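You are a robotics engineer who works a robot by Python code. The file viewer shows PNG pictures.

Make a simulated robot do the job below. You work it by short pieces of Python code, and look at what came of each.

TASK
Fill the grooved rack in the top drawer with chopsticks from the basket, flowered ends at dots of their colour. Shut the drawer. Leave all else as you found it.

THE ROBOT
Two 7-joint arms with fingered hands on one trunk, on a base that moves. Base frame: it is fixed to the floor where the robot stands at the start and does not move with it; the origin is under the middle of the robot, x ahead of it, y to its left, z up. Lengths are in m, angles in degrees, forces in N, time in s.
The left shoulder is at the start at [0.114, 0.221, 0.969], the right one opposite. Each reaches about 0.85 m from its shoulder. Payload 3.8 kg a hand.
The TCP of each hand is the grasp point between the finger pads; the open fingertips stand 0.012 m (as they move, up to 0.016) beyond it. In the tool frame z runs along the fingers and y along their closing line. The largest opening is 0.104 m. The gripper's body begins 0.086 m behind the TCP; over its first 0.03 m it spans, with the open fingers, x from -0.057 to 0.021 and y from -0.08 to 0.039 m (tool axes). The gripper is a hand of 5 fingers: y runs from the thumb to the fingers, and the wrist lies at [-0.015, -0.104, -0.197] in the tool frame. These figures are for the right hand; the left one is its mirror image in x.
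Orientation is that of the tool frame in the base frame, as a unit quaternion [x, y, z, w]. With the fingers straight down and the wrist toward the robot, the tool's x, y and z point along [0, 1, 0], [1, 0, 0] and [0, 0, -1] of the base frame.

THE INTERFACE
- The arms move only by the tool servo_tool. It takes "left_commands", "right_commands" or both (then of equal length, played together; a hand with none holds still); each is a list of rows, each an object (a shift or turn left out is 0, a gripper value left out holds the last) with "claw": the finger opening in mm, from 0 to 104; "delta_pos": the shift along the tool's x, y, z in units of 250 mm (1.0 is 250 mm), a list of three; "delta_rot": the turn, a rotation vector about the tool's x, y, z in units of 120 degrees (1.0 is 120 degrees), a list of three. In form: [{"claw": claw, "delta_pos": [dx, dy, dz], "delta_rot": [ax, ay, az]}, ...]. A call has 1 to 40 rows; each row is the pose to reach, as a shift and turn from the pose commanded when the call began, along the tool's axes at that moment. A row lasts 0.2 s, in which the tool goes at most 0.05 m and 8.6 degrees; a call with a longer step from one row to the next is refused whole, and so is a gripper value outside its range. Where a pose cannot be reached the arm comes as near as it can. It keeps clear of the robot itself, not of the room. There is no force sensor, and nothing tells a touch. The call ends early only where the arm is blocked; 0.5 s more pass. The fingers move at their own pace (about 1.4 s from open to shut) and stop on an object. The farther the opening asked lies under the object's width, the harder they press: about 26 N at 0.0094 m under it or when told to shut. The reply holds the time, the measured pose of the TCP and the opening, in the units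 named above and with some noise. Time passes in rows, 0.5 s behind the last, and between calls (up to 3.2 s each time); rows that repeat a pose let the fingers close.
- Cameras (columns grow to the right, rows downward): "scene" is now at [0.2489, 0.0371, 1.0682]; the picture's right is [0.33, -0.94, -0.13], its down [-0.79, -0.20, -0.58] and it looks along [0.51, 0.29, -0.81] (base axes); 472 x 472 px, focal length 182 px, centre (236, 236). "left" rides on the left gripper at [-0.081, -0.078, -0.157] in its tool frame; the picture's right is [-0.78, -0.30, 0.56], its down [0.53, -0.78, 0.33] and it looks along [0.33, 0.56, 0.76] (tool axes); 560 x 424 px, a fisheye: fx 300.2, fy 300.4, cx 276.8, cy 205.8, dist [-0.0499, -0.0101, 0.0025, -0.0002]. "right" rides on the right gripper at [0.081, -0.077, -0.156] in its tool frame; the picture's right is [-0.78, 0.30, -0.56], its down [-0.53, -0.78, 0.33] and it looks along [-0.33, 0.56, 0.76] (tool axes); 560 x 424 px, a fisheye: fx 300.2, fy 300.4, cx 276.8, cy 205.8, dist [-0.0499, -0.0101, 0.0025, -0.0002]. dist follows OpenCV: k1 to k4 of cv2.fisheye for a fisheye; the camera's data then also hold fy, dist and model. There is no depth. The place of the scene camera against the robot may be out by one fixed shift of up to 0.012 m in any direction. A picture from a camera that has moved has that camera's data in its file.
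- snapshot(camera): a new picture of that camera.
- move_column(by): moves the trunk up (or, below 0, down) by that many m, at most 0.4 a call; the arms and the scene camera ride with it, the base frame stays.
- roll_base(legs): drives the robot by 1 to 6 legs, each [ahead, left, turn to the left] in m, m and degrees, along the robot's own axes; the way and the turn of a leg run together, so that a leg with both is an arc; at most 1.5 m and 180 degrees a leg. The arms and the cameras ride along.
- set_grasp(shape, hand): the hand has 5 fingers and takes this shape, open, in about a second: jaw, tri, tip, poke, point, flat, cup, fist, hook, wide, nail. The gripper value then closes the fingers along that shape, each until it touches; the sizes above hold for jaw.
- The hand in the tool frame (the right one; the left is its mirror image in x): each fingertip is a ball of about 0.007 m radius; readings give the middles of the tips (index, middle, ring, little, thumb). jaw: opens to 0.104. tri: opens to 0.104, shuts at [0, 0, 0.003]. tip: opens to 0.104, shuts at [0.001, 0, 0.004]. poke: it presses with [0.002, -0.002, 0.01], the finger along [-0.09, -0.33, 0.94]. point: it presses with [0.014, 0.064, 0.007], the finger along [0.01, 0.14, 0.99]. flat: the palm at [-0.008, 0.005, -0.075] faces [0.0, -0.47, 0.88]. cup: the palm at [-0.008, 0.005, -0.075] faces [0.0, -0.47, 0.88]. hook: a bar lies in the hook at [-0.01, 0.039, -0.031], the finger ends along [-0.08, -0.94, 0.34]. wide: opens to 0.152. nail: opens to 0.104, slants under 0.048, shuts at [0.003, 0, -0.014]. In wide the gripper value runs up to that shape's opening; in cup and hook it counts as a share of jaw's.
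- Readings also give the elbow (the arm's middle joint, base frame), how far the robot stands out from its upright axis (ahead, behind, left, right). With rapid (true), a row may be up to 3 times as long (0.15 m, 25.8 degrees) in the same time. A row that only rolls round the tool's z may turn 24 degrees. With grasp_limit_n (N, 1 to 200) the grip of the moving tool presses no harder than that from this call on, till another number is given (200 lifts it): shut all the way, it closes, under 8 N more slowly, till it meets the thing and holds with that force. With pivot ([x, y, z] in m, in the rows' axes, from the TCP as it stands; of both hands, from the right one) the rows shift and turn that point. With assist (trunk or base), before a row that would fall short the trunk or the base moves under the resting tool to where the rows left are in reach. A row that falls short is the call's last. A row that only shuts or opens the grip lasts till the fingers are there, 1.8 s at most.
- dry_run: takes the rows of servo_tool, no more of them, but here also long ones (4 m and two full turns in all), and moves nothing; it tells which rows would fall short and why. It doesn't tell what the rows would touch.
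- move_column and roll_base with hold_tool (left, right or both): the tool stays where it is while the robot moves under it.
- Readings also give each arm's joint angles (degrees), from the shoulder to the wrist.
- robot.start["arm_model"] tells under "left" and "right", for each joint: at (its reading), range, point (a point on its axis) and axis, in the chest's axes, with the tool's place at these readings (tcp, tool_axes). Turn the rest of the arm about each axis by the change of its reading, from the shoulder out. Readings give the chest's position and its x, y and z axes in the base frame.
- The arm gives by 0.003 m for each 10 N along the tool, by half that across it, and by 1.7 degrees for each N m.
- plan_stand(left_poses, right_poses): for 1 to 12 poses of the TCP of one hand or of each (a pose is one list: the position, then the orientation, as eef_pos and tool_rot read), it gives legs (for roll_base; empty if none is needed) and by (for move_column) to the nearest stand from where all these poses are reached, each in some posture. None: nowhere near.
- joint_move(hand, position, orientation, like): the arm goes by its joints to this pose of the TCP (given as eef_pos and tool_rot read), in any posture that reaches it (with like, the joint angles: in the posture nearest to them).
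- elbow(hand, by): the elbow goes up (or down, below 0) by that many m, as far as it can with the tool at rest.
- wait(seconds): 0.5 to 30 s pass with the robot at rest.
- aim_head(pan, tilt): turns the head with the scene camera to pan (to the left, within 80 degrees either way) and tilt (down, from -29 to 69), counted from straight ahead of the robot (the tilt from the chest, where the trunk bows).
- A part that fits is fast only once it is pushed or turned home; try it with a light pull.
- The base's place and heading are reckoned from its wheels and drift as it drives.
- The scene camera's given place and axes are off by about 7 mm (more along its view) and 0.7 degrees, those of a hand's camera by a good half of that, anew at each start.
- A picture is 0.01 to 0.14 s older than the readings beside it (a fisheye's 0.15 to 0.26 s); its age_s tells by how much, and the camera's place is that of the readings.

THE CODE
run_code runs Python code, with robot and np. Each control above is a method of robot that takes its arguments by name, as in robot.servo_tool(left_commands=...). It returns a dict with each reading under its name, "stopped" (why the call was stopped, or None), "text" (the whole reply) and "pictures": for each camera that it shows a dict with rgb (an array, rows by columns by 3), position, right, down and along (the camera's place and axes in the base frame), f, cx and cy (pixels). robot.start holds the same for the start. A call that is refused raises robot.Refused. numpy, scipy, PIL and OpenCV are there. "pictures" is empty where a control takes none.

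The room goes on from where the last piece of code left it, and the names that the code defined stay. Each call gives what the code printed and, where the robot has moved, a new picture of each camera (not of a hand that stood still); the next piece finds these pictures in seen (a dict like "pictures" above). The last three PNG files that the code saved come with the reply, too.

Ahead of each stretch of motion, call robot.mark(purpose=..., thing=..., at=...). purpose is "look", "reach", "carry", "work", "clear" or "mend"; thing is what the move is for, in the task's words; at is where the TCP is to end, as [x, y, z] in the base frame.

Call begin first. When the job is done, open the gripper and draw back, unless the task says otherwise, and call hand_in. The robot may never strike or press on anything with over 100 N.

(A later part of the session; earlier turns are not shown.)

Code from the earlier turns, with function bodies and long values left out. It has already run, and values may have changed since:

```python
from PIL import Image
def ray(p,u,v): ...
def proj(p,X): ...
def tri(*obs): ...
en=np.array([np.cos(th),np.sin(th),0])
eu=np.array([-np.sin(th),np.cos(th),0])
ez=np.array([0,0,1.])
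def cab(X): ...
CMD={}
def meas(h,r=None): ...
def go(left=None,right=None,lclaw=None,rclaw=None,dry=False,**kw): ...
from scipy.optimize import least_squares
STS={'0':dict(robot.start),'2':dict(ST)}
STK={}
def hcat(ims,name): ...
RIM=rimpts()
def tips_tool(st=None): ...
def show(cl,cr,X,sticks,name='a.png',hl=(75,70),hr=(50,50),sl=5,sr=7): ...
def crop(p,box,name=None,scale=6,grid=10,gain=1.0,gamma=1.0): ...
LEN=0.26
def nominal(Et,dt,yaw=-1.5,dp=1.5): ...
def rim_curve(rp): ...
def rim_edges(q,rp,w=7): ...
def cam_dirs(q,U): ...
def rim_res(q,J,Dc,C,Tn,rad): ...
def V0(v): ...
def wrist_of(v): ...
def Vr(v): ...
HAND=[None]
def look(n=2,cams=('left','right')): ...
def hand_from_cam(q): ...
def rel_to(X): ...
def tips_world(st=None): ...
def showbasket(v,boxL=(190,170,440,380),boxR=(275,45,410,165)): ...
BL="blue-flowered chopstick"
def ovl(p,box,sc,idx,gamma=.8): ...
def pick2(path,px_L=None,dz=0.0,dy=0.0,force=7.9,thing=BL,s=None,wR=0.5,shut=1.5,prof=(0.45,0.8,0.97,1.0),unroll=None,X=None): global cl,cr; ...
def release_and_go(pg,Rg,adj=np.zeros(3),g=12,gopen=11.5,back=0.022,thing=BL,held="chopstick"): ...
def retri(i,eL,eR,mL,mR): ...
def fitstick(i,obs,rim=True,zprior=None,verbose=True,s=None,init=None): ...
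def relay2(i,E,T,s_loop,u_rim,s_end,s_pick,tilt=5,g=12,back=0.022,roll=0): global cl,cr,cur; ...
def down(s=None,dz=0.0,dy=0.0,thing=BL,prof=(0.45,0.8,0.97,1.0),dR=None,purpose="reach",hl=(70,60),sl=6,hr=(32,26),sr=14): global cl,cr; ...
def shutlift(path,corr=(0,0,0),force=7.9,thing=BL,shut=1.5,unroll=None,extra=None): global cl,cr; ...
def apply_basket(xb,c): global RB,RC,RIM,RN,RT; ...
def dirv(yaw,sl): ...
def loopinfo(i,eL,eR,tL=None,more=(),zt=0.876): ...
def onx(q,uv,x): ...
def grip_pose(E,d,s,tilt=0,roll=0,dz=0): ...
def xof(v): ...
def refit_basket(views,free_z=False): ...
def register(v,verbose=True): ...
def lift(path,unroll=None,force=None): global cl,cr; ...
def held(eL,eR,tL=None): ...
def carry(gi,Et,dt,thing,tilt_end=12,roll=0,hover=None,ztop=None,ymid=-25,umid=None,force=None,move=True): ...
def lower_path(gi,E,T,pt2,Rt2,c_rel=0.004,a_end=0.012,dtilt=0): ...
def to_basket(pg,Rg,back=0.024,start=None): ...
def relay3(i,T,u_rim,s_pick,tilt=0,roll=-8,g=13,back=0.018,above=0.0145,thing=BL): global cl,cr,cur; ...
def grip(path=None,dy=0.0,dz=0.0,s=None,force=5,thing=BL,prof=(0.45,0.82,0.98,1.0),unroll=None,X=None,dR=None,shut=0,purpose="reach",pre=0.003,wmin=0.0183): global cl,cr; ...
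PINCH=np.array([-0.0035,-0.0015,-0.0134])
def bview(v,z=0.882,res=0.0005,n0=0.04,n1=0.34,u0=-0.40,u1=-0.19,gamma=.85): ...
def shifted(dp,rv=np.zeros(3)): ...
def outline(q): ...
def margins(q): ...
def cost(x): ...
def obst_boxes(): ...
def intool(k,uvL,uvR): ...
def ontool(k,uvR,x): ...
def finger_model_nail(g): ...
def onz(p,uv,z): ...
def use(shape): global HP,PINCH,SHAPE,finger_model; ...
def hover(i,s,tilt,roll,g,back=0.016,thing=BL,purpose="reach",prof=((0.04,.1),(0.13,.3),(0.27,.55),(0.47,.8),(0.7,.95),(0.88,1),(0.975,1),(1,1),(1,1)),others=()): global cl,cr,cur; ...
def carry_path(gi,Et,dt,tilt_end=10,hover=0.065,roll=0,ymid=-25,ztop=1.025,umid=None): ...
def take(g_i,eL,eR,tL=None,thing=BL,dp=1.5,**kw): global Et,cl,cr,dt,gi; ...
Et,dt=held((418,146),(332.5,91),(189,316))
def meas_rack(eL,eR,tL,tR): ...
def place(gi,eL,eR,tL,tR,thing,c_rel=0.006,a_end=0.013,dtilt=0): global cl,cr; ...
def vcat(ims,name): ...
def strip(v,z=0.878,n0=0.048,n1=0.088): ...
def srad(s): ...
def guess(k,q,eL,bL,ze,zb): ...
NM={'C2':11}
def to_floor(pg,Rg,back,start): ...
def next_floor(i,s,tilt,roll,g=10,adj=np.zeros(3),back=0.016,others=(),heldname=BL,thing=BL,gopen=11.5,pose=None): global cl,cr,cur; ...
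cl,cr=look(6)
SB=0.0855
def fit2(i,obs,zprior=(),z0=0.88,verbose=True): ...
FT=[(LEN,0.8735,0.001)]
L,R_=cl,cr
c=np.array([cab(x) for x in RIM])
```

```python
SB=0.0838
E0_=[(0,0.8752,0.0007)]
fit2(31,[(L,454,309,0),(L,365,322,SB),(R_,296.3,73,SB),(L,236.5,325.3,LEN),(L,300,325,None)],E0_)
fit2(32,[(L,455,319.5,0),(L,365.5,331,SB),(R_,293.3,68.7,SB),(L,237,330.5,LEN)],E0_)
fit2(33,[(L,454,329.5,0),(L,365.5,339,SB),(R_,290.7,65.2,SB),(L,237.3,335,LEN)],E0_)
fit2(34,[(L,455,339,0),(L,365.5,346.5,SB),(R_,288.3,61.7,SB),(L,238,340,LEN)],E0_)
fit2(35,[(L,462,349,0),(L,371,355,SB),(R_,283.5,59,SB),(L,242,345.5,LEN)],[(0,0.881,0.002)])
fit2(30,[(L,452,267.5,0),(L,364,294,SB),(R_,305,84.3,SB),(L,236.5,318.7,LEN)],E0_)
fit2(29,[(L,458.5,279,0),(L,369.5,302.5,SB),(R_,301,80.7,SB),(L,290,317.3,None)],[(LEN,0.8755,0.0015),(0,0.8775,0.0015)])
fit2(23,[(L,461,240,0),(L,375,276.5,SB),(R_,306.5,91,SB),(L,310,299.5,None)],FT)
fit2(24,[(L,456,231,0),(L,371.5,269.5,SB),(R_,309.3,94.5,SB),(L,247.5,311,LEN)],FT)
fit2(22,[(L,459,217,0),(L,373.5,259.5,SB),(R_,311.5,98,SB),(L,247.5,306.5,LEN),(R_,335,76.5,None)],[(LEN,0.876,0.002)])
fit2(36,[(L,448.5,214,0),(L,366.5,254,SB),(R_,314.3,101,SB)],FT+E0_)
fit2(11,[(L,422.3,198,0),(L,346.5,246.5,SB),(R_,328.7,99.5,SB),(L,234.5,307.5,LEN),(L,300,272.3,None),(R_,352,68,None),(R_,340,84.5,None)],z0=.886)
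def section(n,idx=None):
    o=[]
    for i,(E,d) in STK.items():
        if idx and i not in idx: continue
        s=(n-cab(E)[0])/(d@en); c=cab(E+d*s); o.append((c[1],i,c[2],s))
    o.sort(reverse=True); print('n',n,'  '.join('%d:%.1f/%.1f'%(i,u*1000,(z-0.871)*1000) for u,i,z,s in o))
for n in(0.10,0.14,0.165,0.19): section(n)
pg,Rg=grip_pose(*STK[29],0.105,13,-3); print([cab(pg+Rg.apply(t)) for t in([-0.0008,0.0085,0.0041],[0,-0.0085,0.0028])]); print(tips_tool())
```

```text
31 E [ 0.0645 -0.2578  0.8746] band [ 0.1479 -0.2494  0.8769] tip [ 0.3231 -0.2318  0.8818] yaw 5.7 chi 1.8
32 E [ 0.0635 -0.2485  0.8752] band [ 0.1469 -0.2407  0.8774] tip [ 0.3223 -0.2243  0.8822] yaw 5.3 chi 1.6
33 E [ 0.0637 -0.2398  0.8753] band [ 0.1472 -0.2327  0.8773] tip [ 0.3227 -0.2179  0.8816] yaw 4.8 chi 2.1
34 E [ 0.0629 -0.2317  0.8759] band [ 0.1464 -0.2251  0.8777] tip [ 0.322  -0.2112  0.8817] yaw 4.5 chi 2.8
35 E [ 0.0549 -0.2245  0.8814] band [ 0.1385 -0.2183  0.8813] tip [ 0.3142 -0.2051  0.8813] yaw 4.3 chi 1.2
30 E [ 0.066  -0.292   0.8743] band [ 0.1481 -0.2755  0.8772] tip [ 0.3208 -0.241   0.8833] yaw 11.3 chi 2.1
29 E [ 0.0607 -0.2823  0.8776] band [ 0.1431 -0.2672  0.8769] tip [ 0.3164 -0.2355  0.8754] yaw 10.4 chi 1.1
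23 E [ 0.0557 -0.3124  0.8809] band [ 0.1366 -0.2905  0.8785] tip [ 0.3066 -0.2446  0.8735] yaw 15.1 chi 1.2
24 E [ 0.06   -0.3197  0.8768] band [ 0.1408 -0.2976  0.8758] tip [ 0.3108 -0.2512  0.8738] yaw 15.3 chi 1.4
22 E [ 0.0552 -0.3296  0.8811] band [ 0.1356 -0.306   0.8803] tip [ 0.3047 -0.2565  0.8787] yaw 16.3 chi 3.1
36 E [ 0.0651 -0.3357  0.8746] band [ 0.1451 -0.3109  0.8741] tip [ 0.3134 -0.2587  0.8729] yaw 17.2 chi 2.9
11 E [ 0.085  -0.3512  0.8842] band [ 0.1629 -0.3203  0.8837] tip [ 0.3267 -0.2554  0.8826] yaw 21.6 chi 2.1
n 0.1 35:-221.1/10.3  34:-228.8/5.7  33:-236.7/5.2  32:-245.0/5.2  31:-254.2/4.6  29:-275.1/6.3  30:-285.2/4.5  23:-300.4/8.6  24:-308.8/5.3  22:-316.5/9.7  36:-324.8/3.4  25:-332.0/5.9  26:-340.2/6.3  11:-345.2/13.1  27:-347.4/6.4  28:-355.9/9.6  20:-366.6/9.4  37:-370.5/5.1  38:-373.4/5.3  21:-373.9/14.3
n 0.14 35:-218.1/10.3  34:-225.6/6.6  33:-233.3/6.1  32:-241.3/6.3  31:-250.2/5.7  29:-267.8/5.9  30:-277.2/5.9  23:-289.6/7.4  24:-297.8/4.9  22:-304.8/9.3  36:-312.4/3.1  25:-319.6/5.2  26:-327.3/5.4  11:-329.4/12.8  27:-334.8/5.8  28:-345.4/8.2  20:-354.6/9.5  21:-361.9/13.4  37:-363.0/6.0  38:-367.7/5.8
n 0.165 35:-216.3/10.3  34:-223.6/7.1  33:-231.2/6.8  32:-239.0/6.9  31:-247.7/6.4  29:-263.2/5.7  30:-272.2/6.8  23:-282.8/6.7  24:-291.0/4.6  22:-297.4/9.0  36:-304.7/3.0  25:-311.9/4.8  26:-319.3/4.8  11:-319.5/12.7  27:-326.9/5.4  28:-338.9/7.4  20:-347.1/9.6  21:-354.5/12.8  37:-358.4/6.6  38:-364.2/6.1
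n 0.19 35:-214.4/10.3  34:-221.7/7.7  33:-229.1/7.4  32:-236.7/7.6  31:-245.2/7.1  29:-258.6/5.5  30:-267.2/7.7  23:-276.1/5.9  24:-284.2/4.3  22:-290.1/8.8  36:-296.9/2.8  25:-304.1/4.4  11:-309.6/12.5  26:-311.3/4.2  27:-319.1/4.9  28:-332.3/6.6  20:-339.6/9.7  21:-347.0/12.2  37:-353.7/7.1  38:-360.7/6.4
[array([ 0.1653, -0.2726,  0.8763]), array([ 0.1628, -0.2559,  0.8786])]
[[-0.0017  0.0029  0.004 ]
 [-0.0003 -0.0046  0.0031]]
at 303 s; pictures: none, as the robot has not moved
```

```python
def srad(s): return 0.0041-0.0014*s/LEN
def shifted(i,dy):
    E,d=STK[i]; side=np.cross(ez,d); side/=np.linalg.norm(side); return E-side*dy,d   # dy>0: to the right
keep=STK[29]; STK[29]=shifted(29,-0.002)
hover(29,0.105,13,4,5.2,back=0.017,others=(30,31),purpose="reach")
STK[29]=keep; print(rel_to(keep[0]+keep[1]*0.105))
```

```text
room (np.float64(-0.009871979354190222), np.int64(30))
t 304.9 stopped None
  left [0.7144, 0.1487, 0.896] [0.974, 0.195, 0.118, 0.014] gap 0.0055 q [43.3, 22.2, -15.1, 57.6, 58.2, -65.7, -69.2] elb [0.3146, 0.2789, 1.0779]
  right [0.4721, -0.1024, 1.0183] [0.402, 0.91, -0.034, -0.091] gap 0.1038 q [83.4, 44.1, -86.6, 109.1, -97.6, 59.4, -162.7] elb [0.2395, -0.4477, 1.2294]
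  err left [1.6877 0.8243 0.3692] 0.28
[[-0.0002  0.0101  0.0032]
 [ 0.0004 -0.0096  0.0033]]
L90 rim 52 0.11 dots 0 0.00 tcp shift [-1.7  0.1  0.9]
R90 rim 88 0.40 dots 20 0.13 tcp shift [-2.6  0.5 -0. ]
[ 0.0006 -0.0011  0.0157]
[0.0005 0.0009 0.0158]
at 305 s; pictures: scene, left, a.png
```

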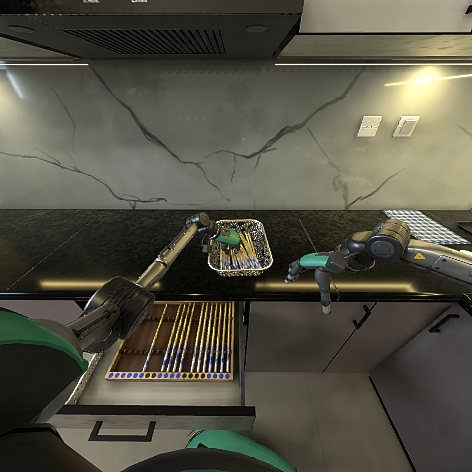

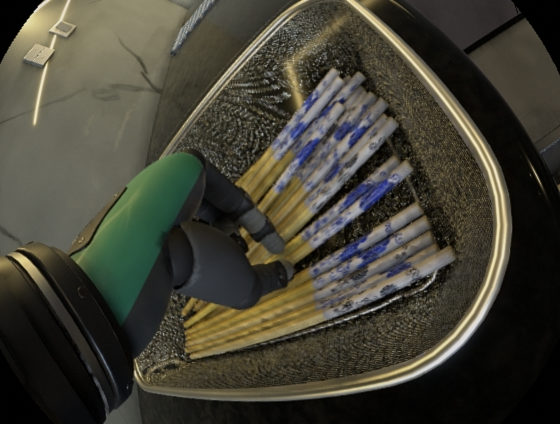

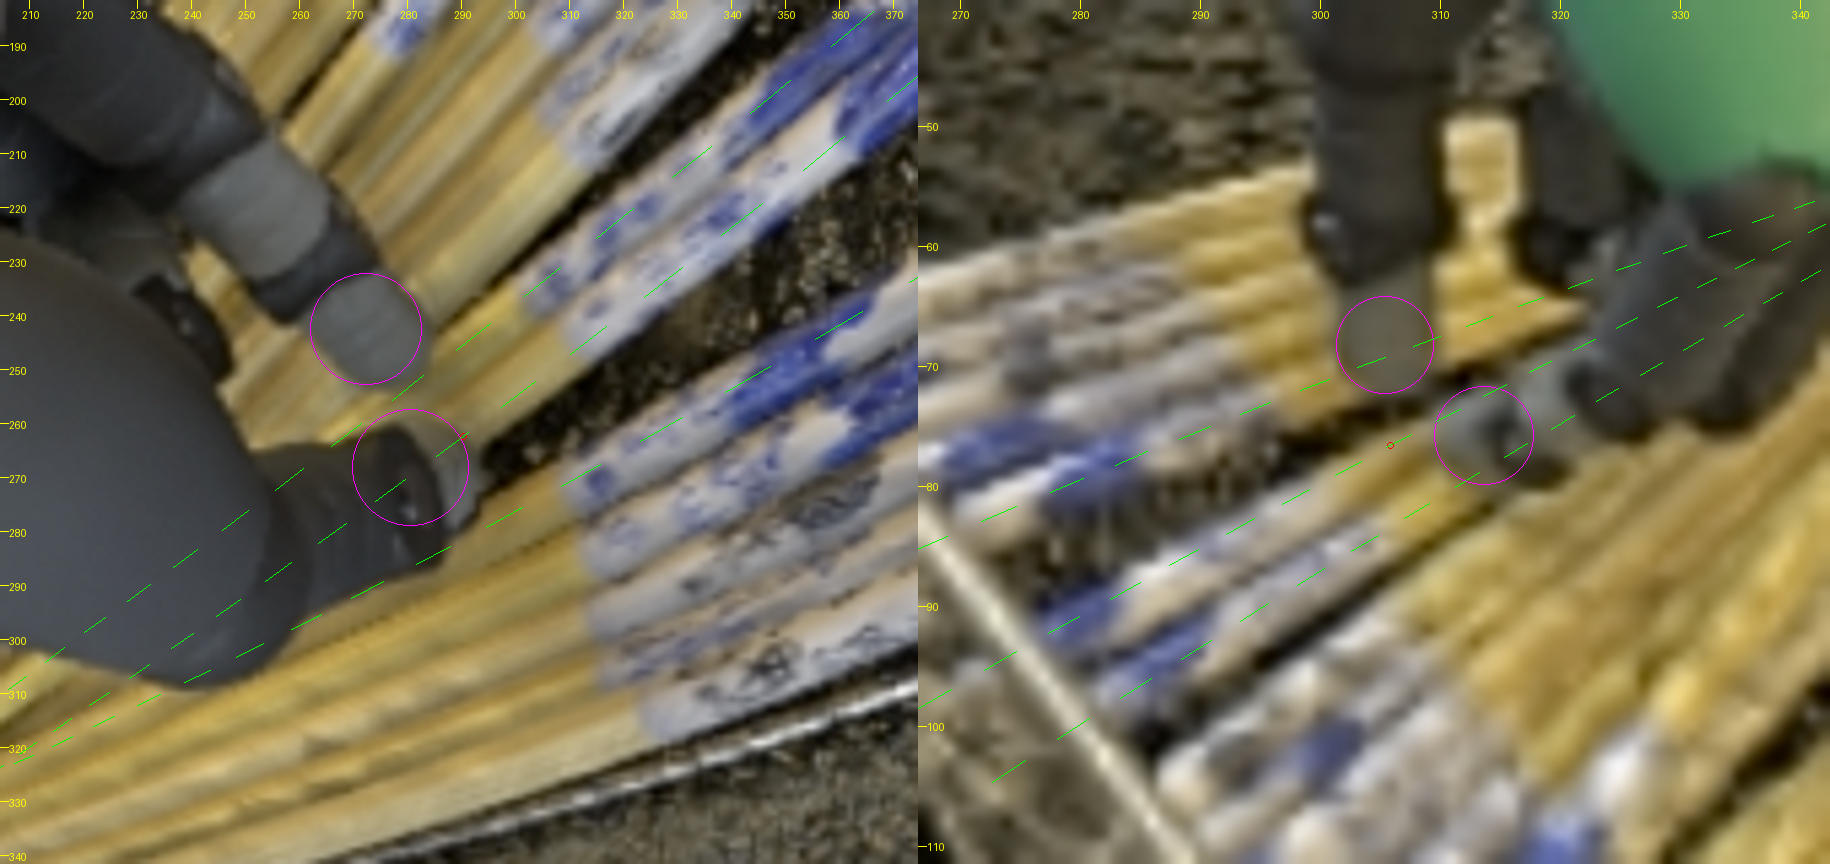

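```python
def tcp_now():
    """true pose now, from the last camera fix and the measured motion since"""
    return HAND[0][0]+(meas('left')[0]-FIX[0]),HAND[0][1]
FIX=[meas('left')[0]]
def tips_rel(i,s):
    p,R=tcp_now(); E,d=STK[i]; side=np.cross(ez,d); side/=np.linalg.norm(side)
    return [(round(float(-(p+R.apply(t)-E-d*s)@side*1000),1),round(float(((p+R.apply(t))[2]-0.871)*1000),1)) for t in tips_tool()]
print(tips_rel(29,0.105))
E,d=STK[29]; side=np.cross(ez,d); side/=np.linalg.norm(side); p0,R0=CMD['left']; zt=R0.apply([0,0,1])
robot.mark(purpose="reach",thing=BL,at=list(E+d*0.105))
go(left=[(p0+side*0.0012+zt*0.002,R0),(p0+side*0.002+zt*0.004,R0),(p0+side*0.002+zt*0.0045,R0)],lclaw=1.5)
print(tips_tool(),tips_rel(29,0.105))
cl,cr=look(3); FIX=[meas('left')[0]]; print(tips_rel(29,0.105)); show(cl,cr,E+d*0.105,[STK[j] for j in (29,30,31)],hl=(60,55),sl=7.5,hr=(30,28),sr=15)
```

```text
[(8.8, 22.7), (-10.9, 21.3)]
t 306.0 stopped None
  left [0.7145, 0.15, 0.8921] [0.974, 0.195, 0.118, 0.014] gap 0.0002 q [43.2, 22.2, -14.9, 56.9, 58.4, -65.4, -69.9] elb [0.3146, 0.2789, 1.0779]
  right [0.472, -0.1024, 1.0184] [0.402, 0.91, -0.034, -0.091] gap 0.1038 q [83.4, 44.1, -86.6, 109.1, -97.6, 59.4, -162.7] elb [0.2395, -0.4477, 1.2294]
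  err left [1.4887 0.171  0.8414] 0.28
[[-0.0003  0.0047  0.0039]
 [ 0.001  -0.0062  0.003 ]] [(2.3, 17.7), (-8.7, 18.1)]
L91 rim 49 0.08 dots 0 0.00 tcp shift [-2.   0.  -0.6]
R91 rim 89 0.40 dots 20 0.14 tcp shift [-2.6  0.4 -0. ]
[(1.6, 17.7), (-9.4, 18.1)]
at 310 s; pictures: scene, left, a.png
```

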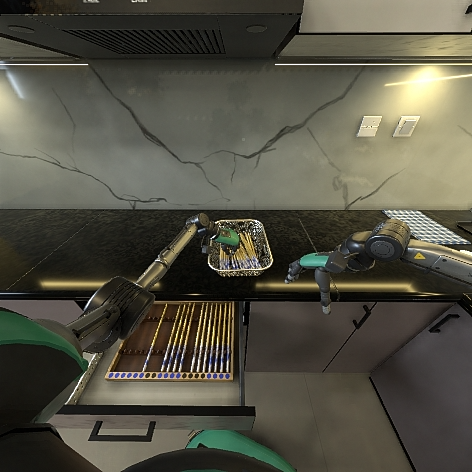

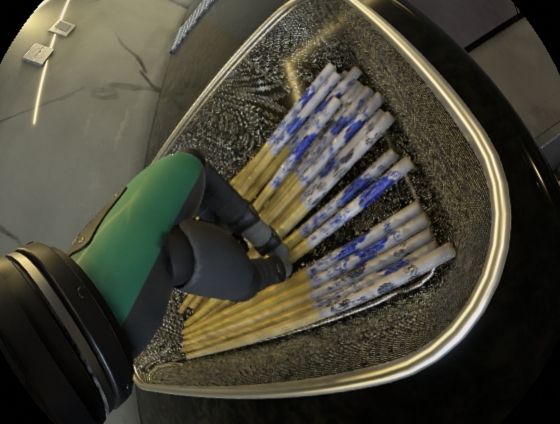

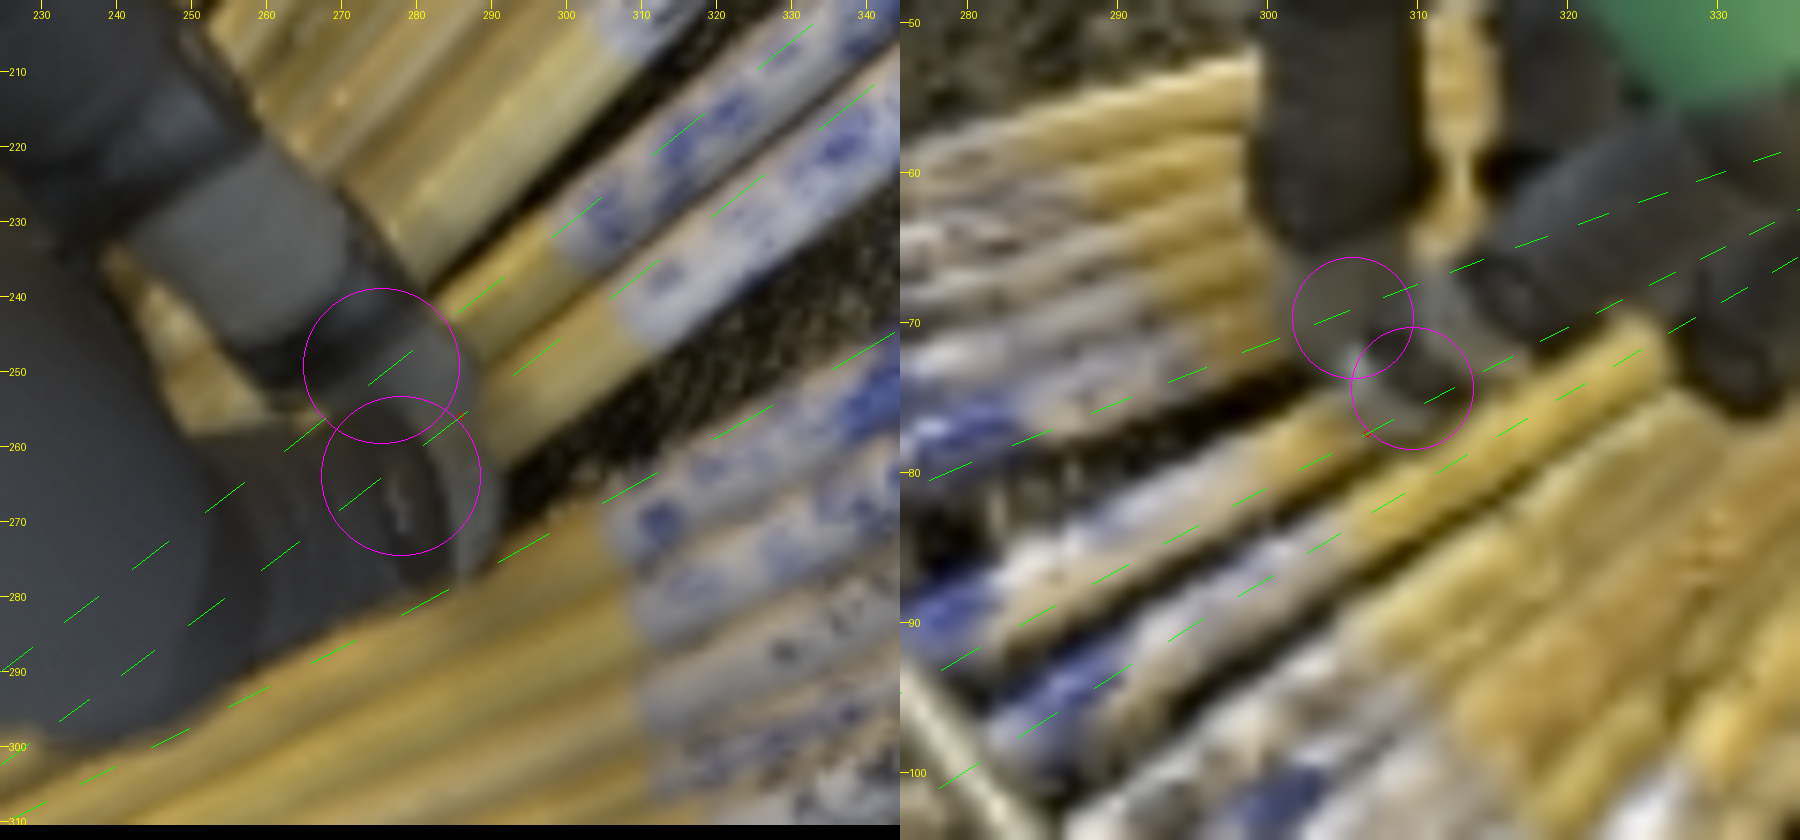

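```python
cl,cr=look(4); FIX=[meas('left')[0]]
ovl(cl,(250,100,470,330),7,[29,30,31,23,32,24,22]).save('a.png')
print(rel_to(STK[30][0]+STK[30][1]*0.108))
```

```text
L92 rim 49 0.10 dots 0 0.00 tcp shift [-1.9  0.  -0.6]
R92 rim 89 0.40 dots 20 0.14 tcp shift [-2.6  0.4 -0. ]
[0.0067 0.0119 0.0126]
at 313 s; pictures: a.png
```

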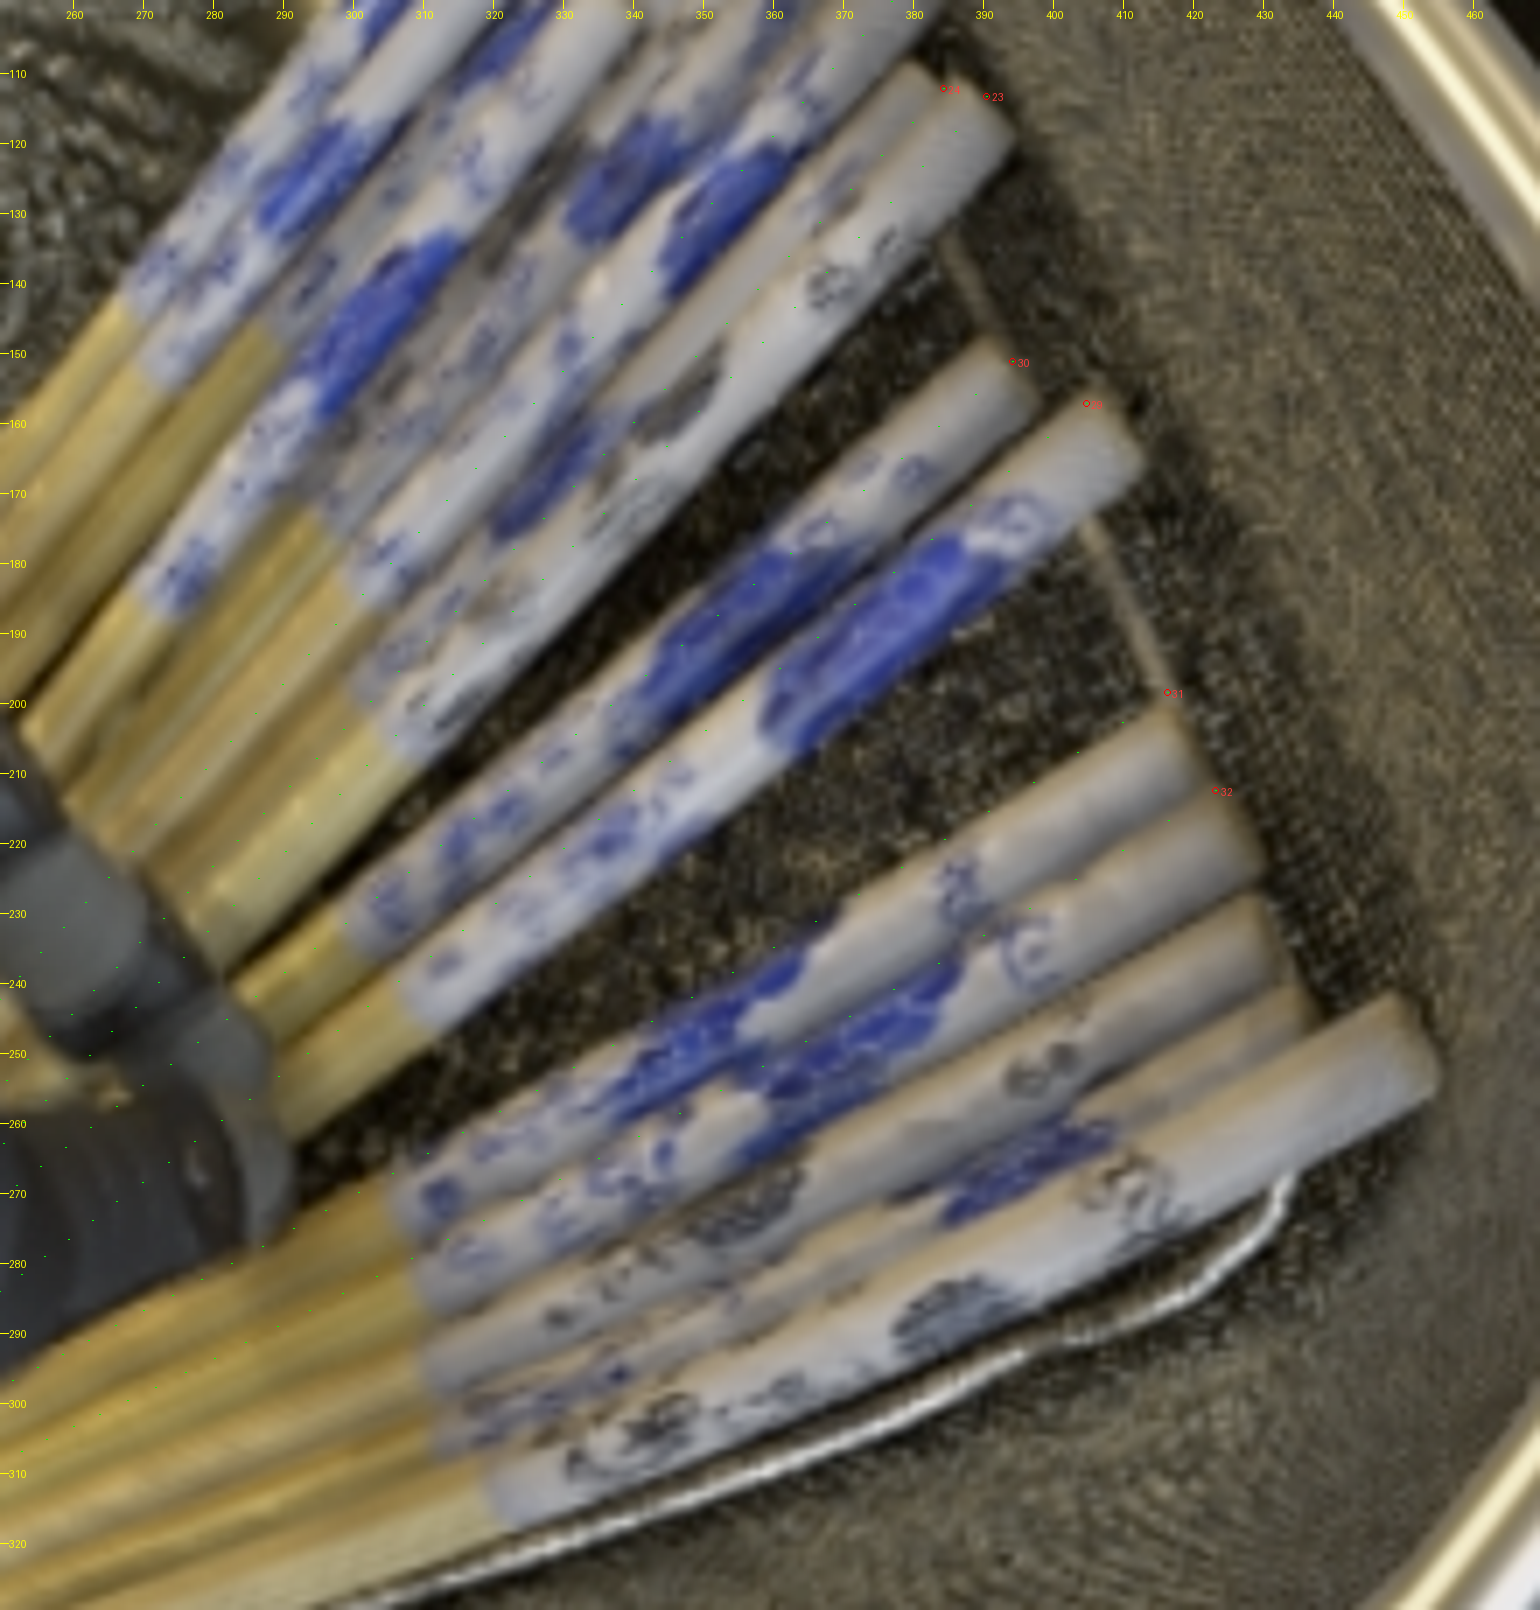

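```python
kw=dict(n0=0.045,n1=0.2,u0=-0.33,u1=-0.2)
hcat([bview(v,0.879,0.00022,**kw) for v in('L89','L90','L92')],'a.png')
hcat([bview(v,0.879,0.00022,**kw) for v in('R89','R90','R92')],'b.png')
print([cab(Vr(v)['position']) for v in('L89','L90','L92')])
```

```text
[array([ 0.0222, -0.2914,  1.121 ]), array([ 0.0272, -0.1921,  1.0248]), array([ 0.028 , -0.1902,  1.0208])]
at 313 s; pictures: a.png, b.png
```

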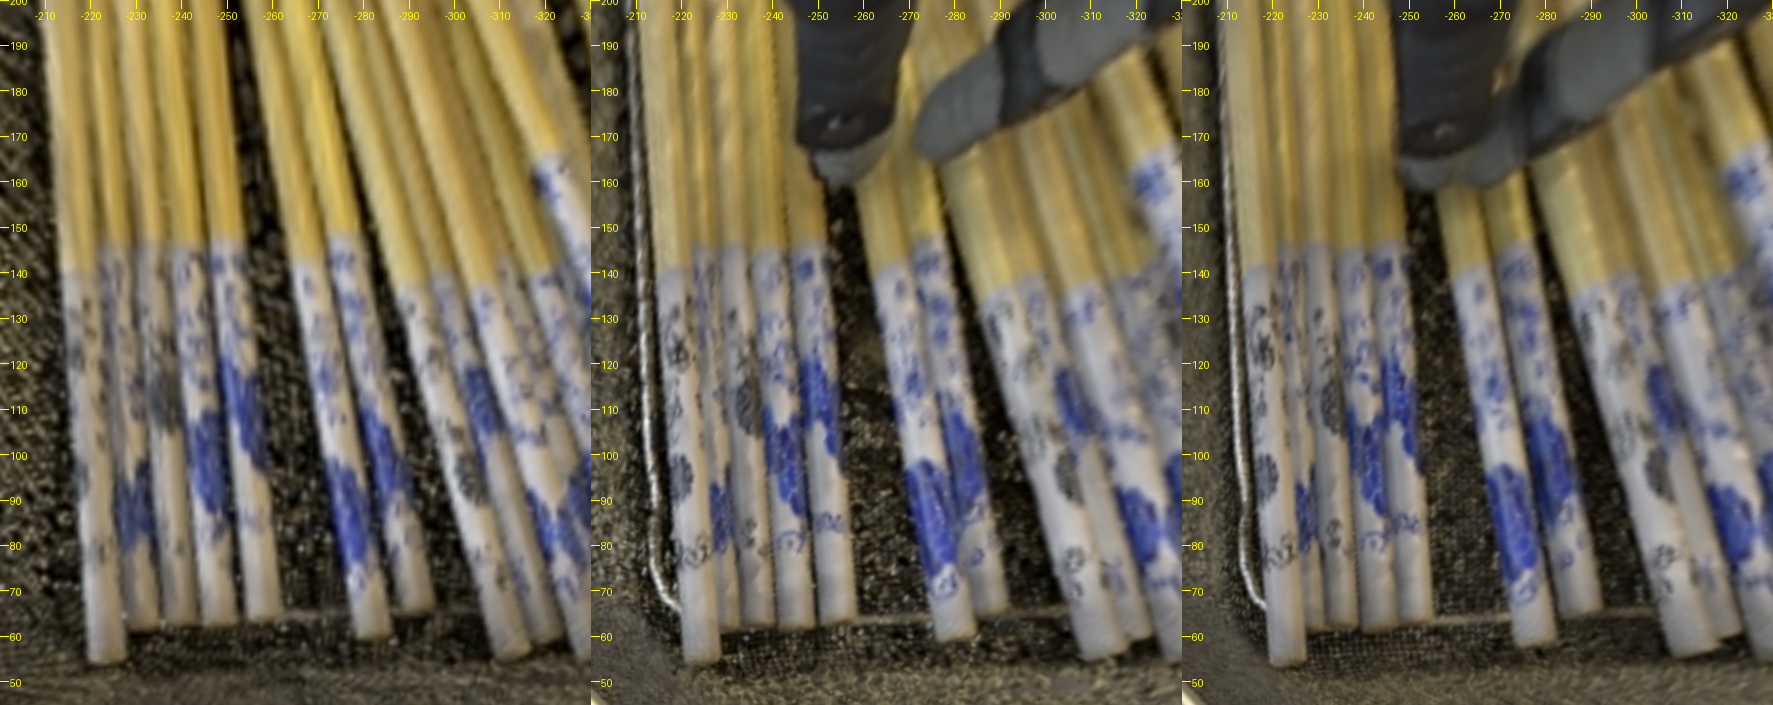

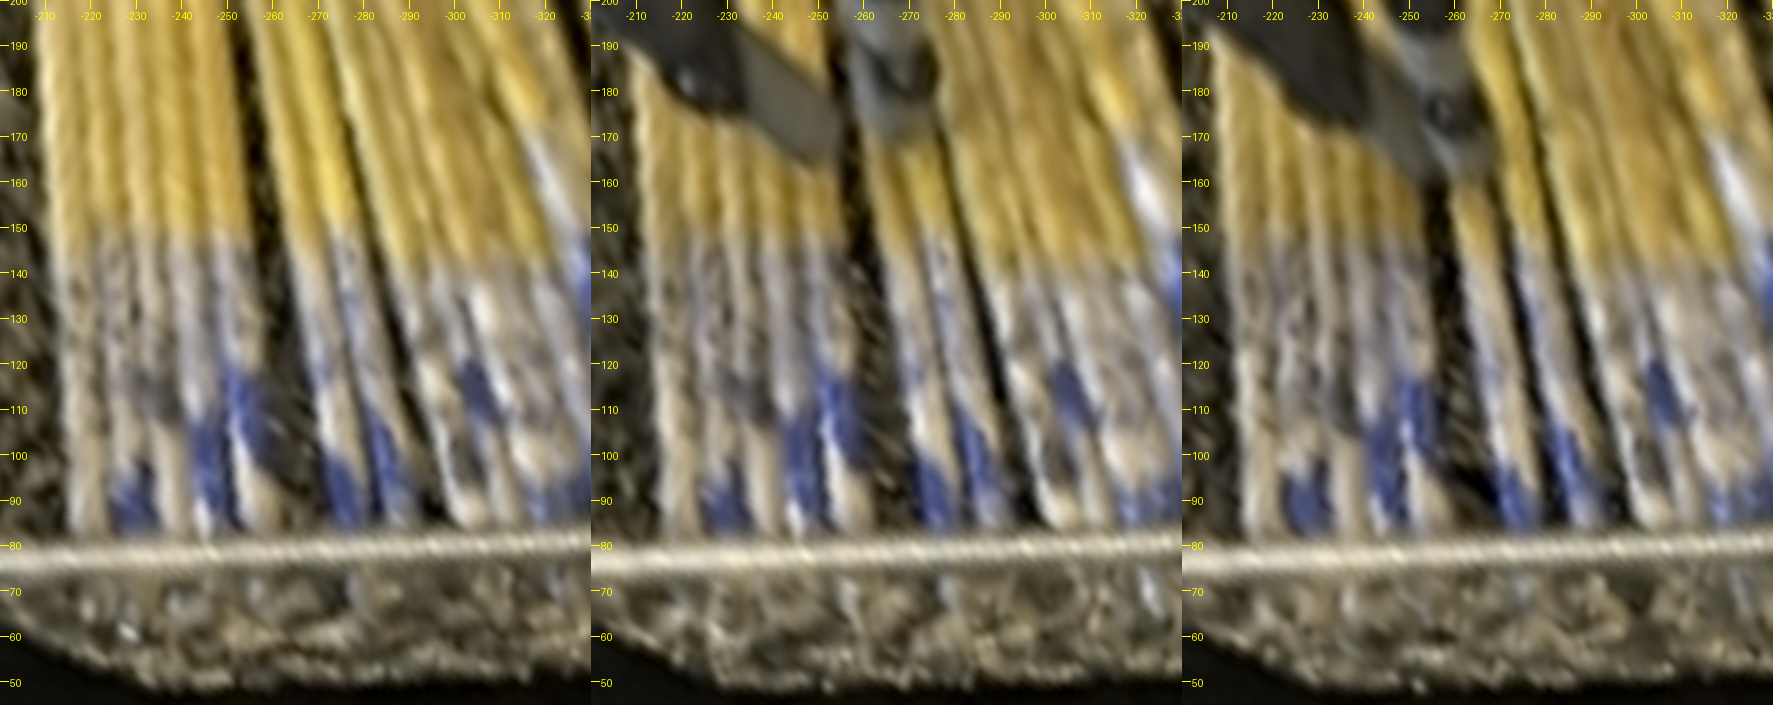

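```python
cl,cr=look(8)
hcat([crop(cl,(250,220,320,295),None,12,5,gamma=.6),crop(cr,(290,52,330,90),None,23,5,gamma=.6)],'a.png')
p,R=HAND[0]; print(cab(p),proj(cl,p+R.apply(PINCH)),proj(cr,p+R.apply(PINCH)),proj(cl,p+R.apply(PINCH+[0,0,0.01])),proj(cr,p+R.apply(PINCH+[0,0,0.01])))
```

```text
L93 rim 48 0.11 dots 0 0.00 tcp shift [-1.8 -0.  -0.6]
R93 rim 89 0.41 dots 20 0.14 tcp shift [-2.6  0.4 -0. ]
[ 0.1599 -0.2606  0.8921] [278.315  256.2328] [307.1912  72.4853] [286.2175 259.1026] [305.5534  75.758 ]
at 313 s; pictures: a.png
```

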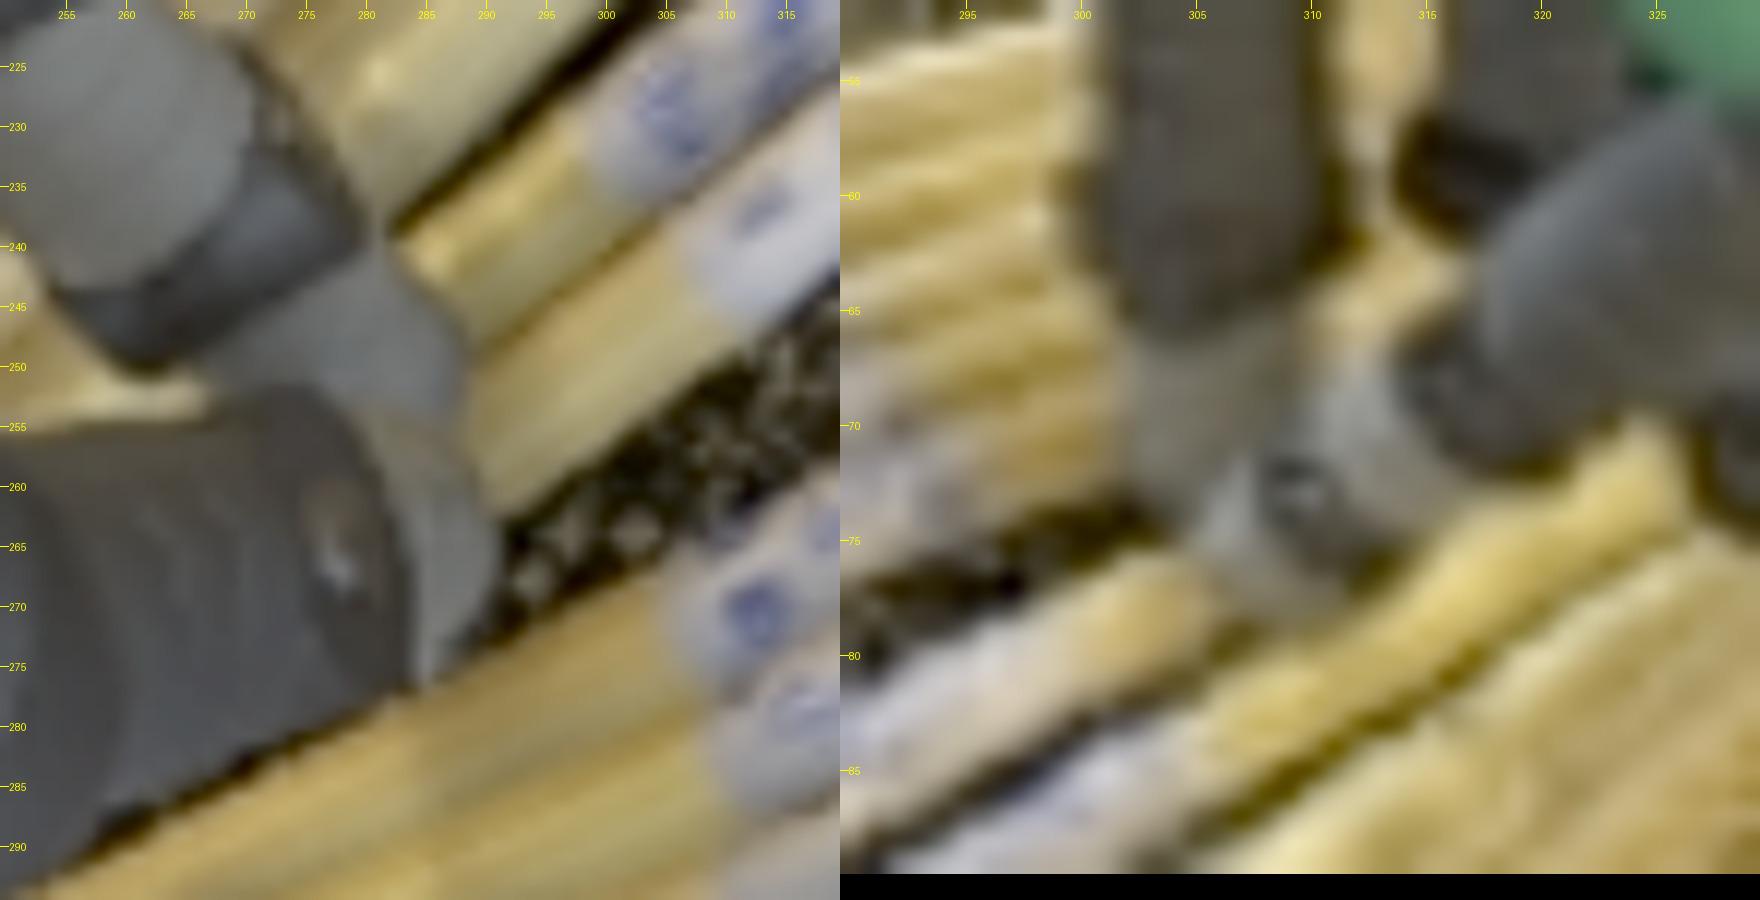

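```python
for nm,l,r in(('thumb',(280.5,265.5),(305.7,71.5)),('index',(279.5,251),(309,74.7))):
    X,e=tri((cl,*l),(cr,*r)); print(nm,np.round(cab(X),4),e,np.round(R.inv().apply(X-p),4),np.linalg.norm(X-cl['position']),np.linalg.norm(X-cr['position']))
L,R_=cl,cr
fit2(29,[(L,409,160.5,0),(L,308,242.3,SB),(R_,300.3,79.7,SB),(L,295,253,None),(R_,292,84,None)],[(LEN,0.8755,0.0025)])
fit2(30,[(L,394.5,153,0),(L,299.5,231.5,SB),(R_,305.3,83.7,SB),(R_,320,74.8,None)],E0_+[(LEN,0.882,0.002)])
fit2(31,[(L,419,204.5,0),(L,306,272,SB),(R_,295.7,72,SB),(L,260,292.5,None)],E0_+[(LEN,0.882,0.002)])
section(0.165,[31,32,29,30,23,24,22])
```

```text
thumb [ 0.1636 -0.2551  0.8838] [0.0, 0.0] [ 0.0026 -0.0054  0.0088] 0.20334294704545286 0.5253626763993061
index [ 0.1613 -0.2645  0.8862] [0.0008, 0.0008] [-0.0008  0.0036  0.0062] 0.2035211924088328 0.519129068818954
29 E [ 0.0595 -0.2794  0.877 ] band [ 0.1421 -0.2652  0.8765] tip [ 0.3157 -0.2355  0.8755] yaw 9.7 chi 1.8
30 E [ 0.0653 -0.2909  0.8747] band [ 0.1476 -0.2752  0.8767] tip [ 0.3207 -0.2423  0.8811] yaw 10.8 chi 1.5
31 E [ 0.0639 -0.2533  0.8749] band [ 0.1475 -0.2475  0.8766] tip [ 0.3232 -0.2351  0.8803] yaw 4.0 chi 1.8
n 0.165 32:-239.0/6.9  31:-246.2/6.0  29:-261.3/5.3  30:-271.9/6.2  23:-282.8/6.7  24:-291.0/4.6  22:-297.4/9.0
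at 313 s; pictures: none, as the robot has not moved
```

```python
print(Et,dt,Et+dt*(-Et[0]/dt[0]))
from PIL import ImageDraw
def tipcheck(k,dz=(0,0.0035),sL=9,sR=22):
    l,r=Vr('L%d'%k),Vr('R%d'%k); p,R=hand_from_cam(l); t=tips_tool(STS[str(k)]); ims=[]
    for q,sc,h in((l,sL,30),(r,sR,12)):
        c=proj(q,p+R.apply(t.mean(0))); box=(int(c[0])-h,int(c[1])-h,int(c[0])+h,int(c[1])+h); im=crop(q,box,None,sc,5,gamma=.55); d=ImageDraw.Draw(im)
        for z,col in zip(dz,((255,0,255),(0,255,255))):
            for x in t:
                X=p+R.apply(x+[0,0,z]); c=proj(q,X); rr=0.007/np.linalg.norm(X-q['position'])*300*sc; u,v=(c[0]-box[0]+.5)*sc,(c[1]-box[1]+.5)*sc; d.ellipse([u-rr,v-rr,u+rr,v+rr],outline=col)
        ims.append(im)
    o=Image.new('RGB',(ims[0].width,ims[0].height+ims[1].height)); o.paste(ims[0],(0,0)); o.paste(ims[1],(0,ims[0].height)); return o
hcat([tipcheck(k) for k in(87,89,90)],'a.png'); hcat([tipcheck(k) for k in(83,84,85)],'b.png')
```

```text
[-0.1092 -0.0064 -0.0265] [0.9596 0.0662 0.2735] [0.     0.0011 0.0047]
at 313 s; pictures: a.png, b.png
```

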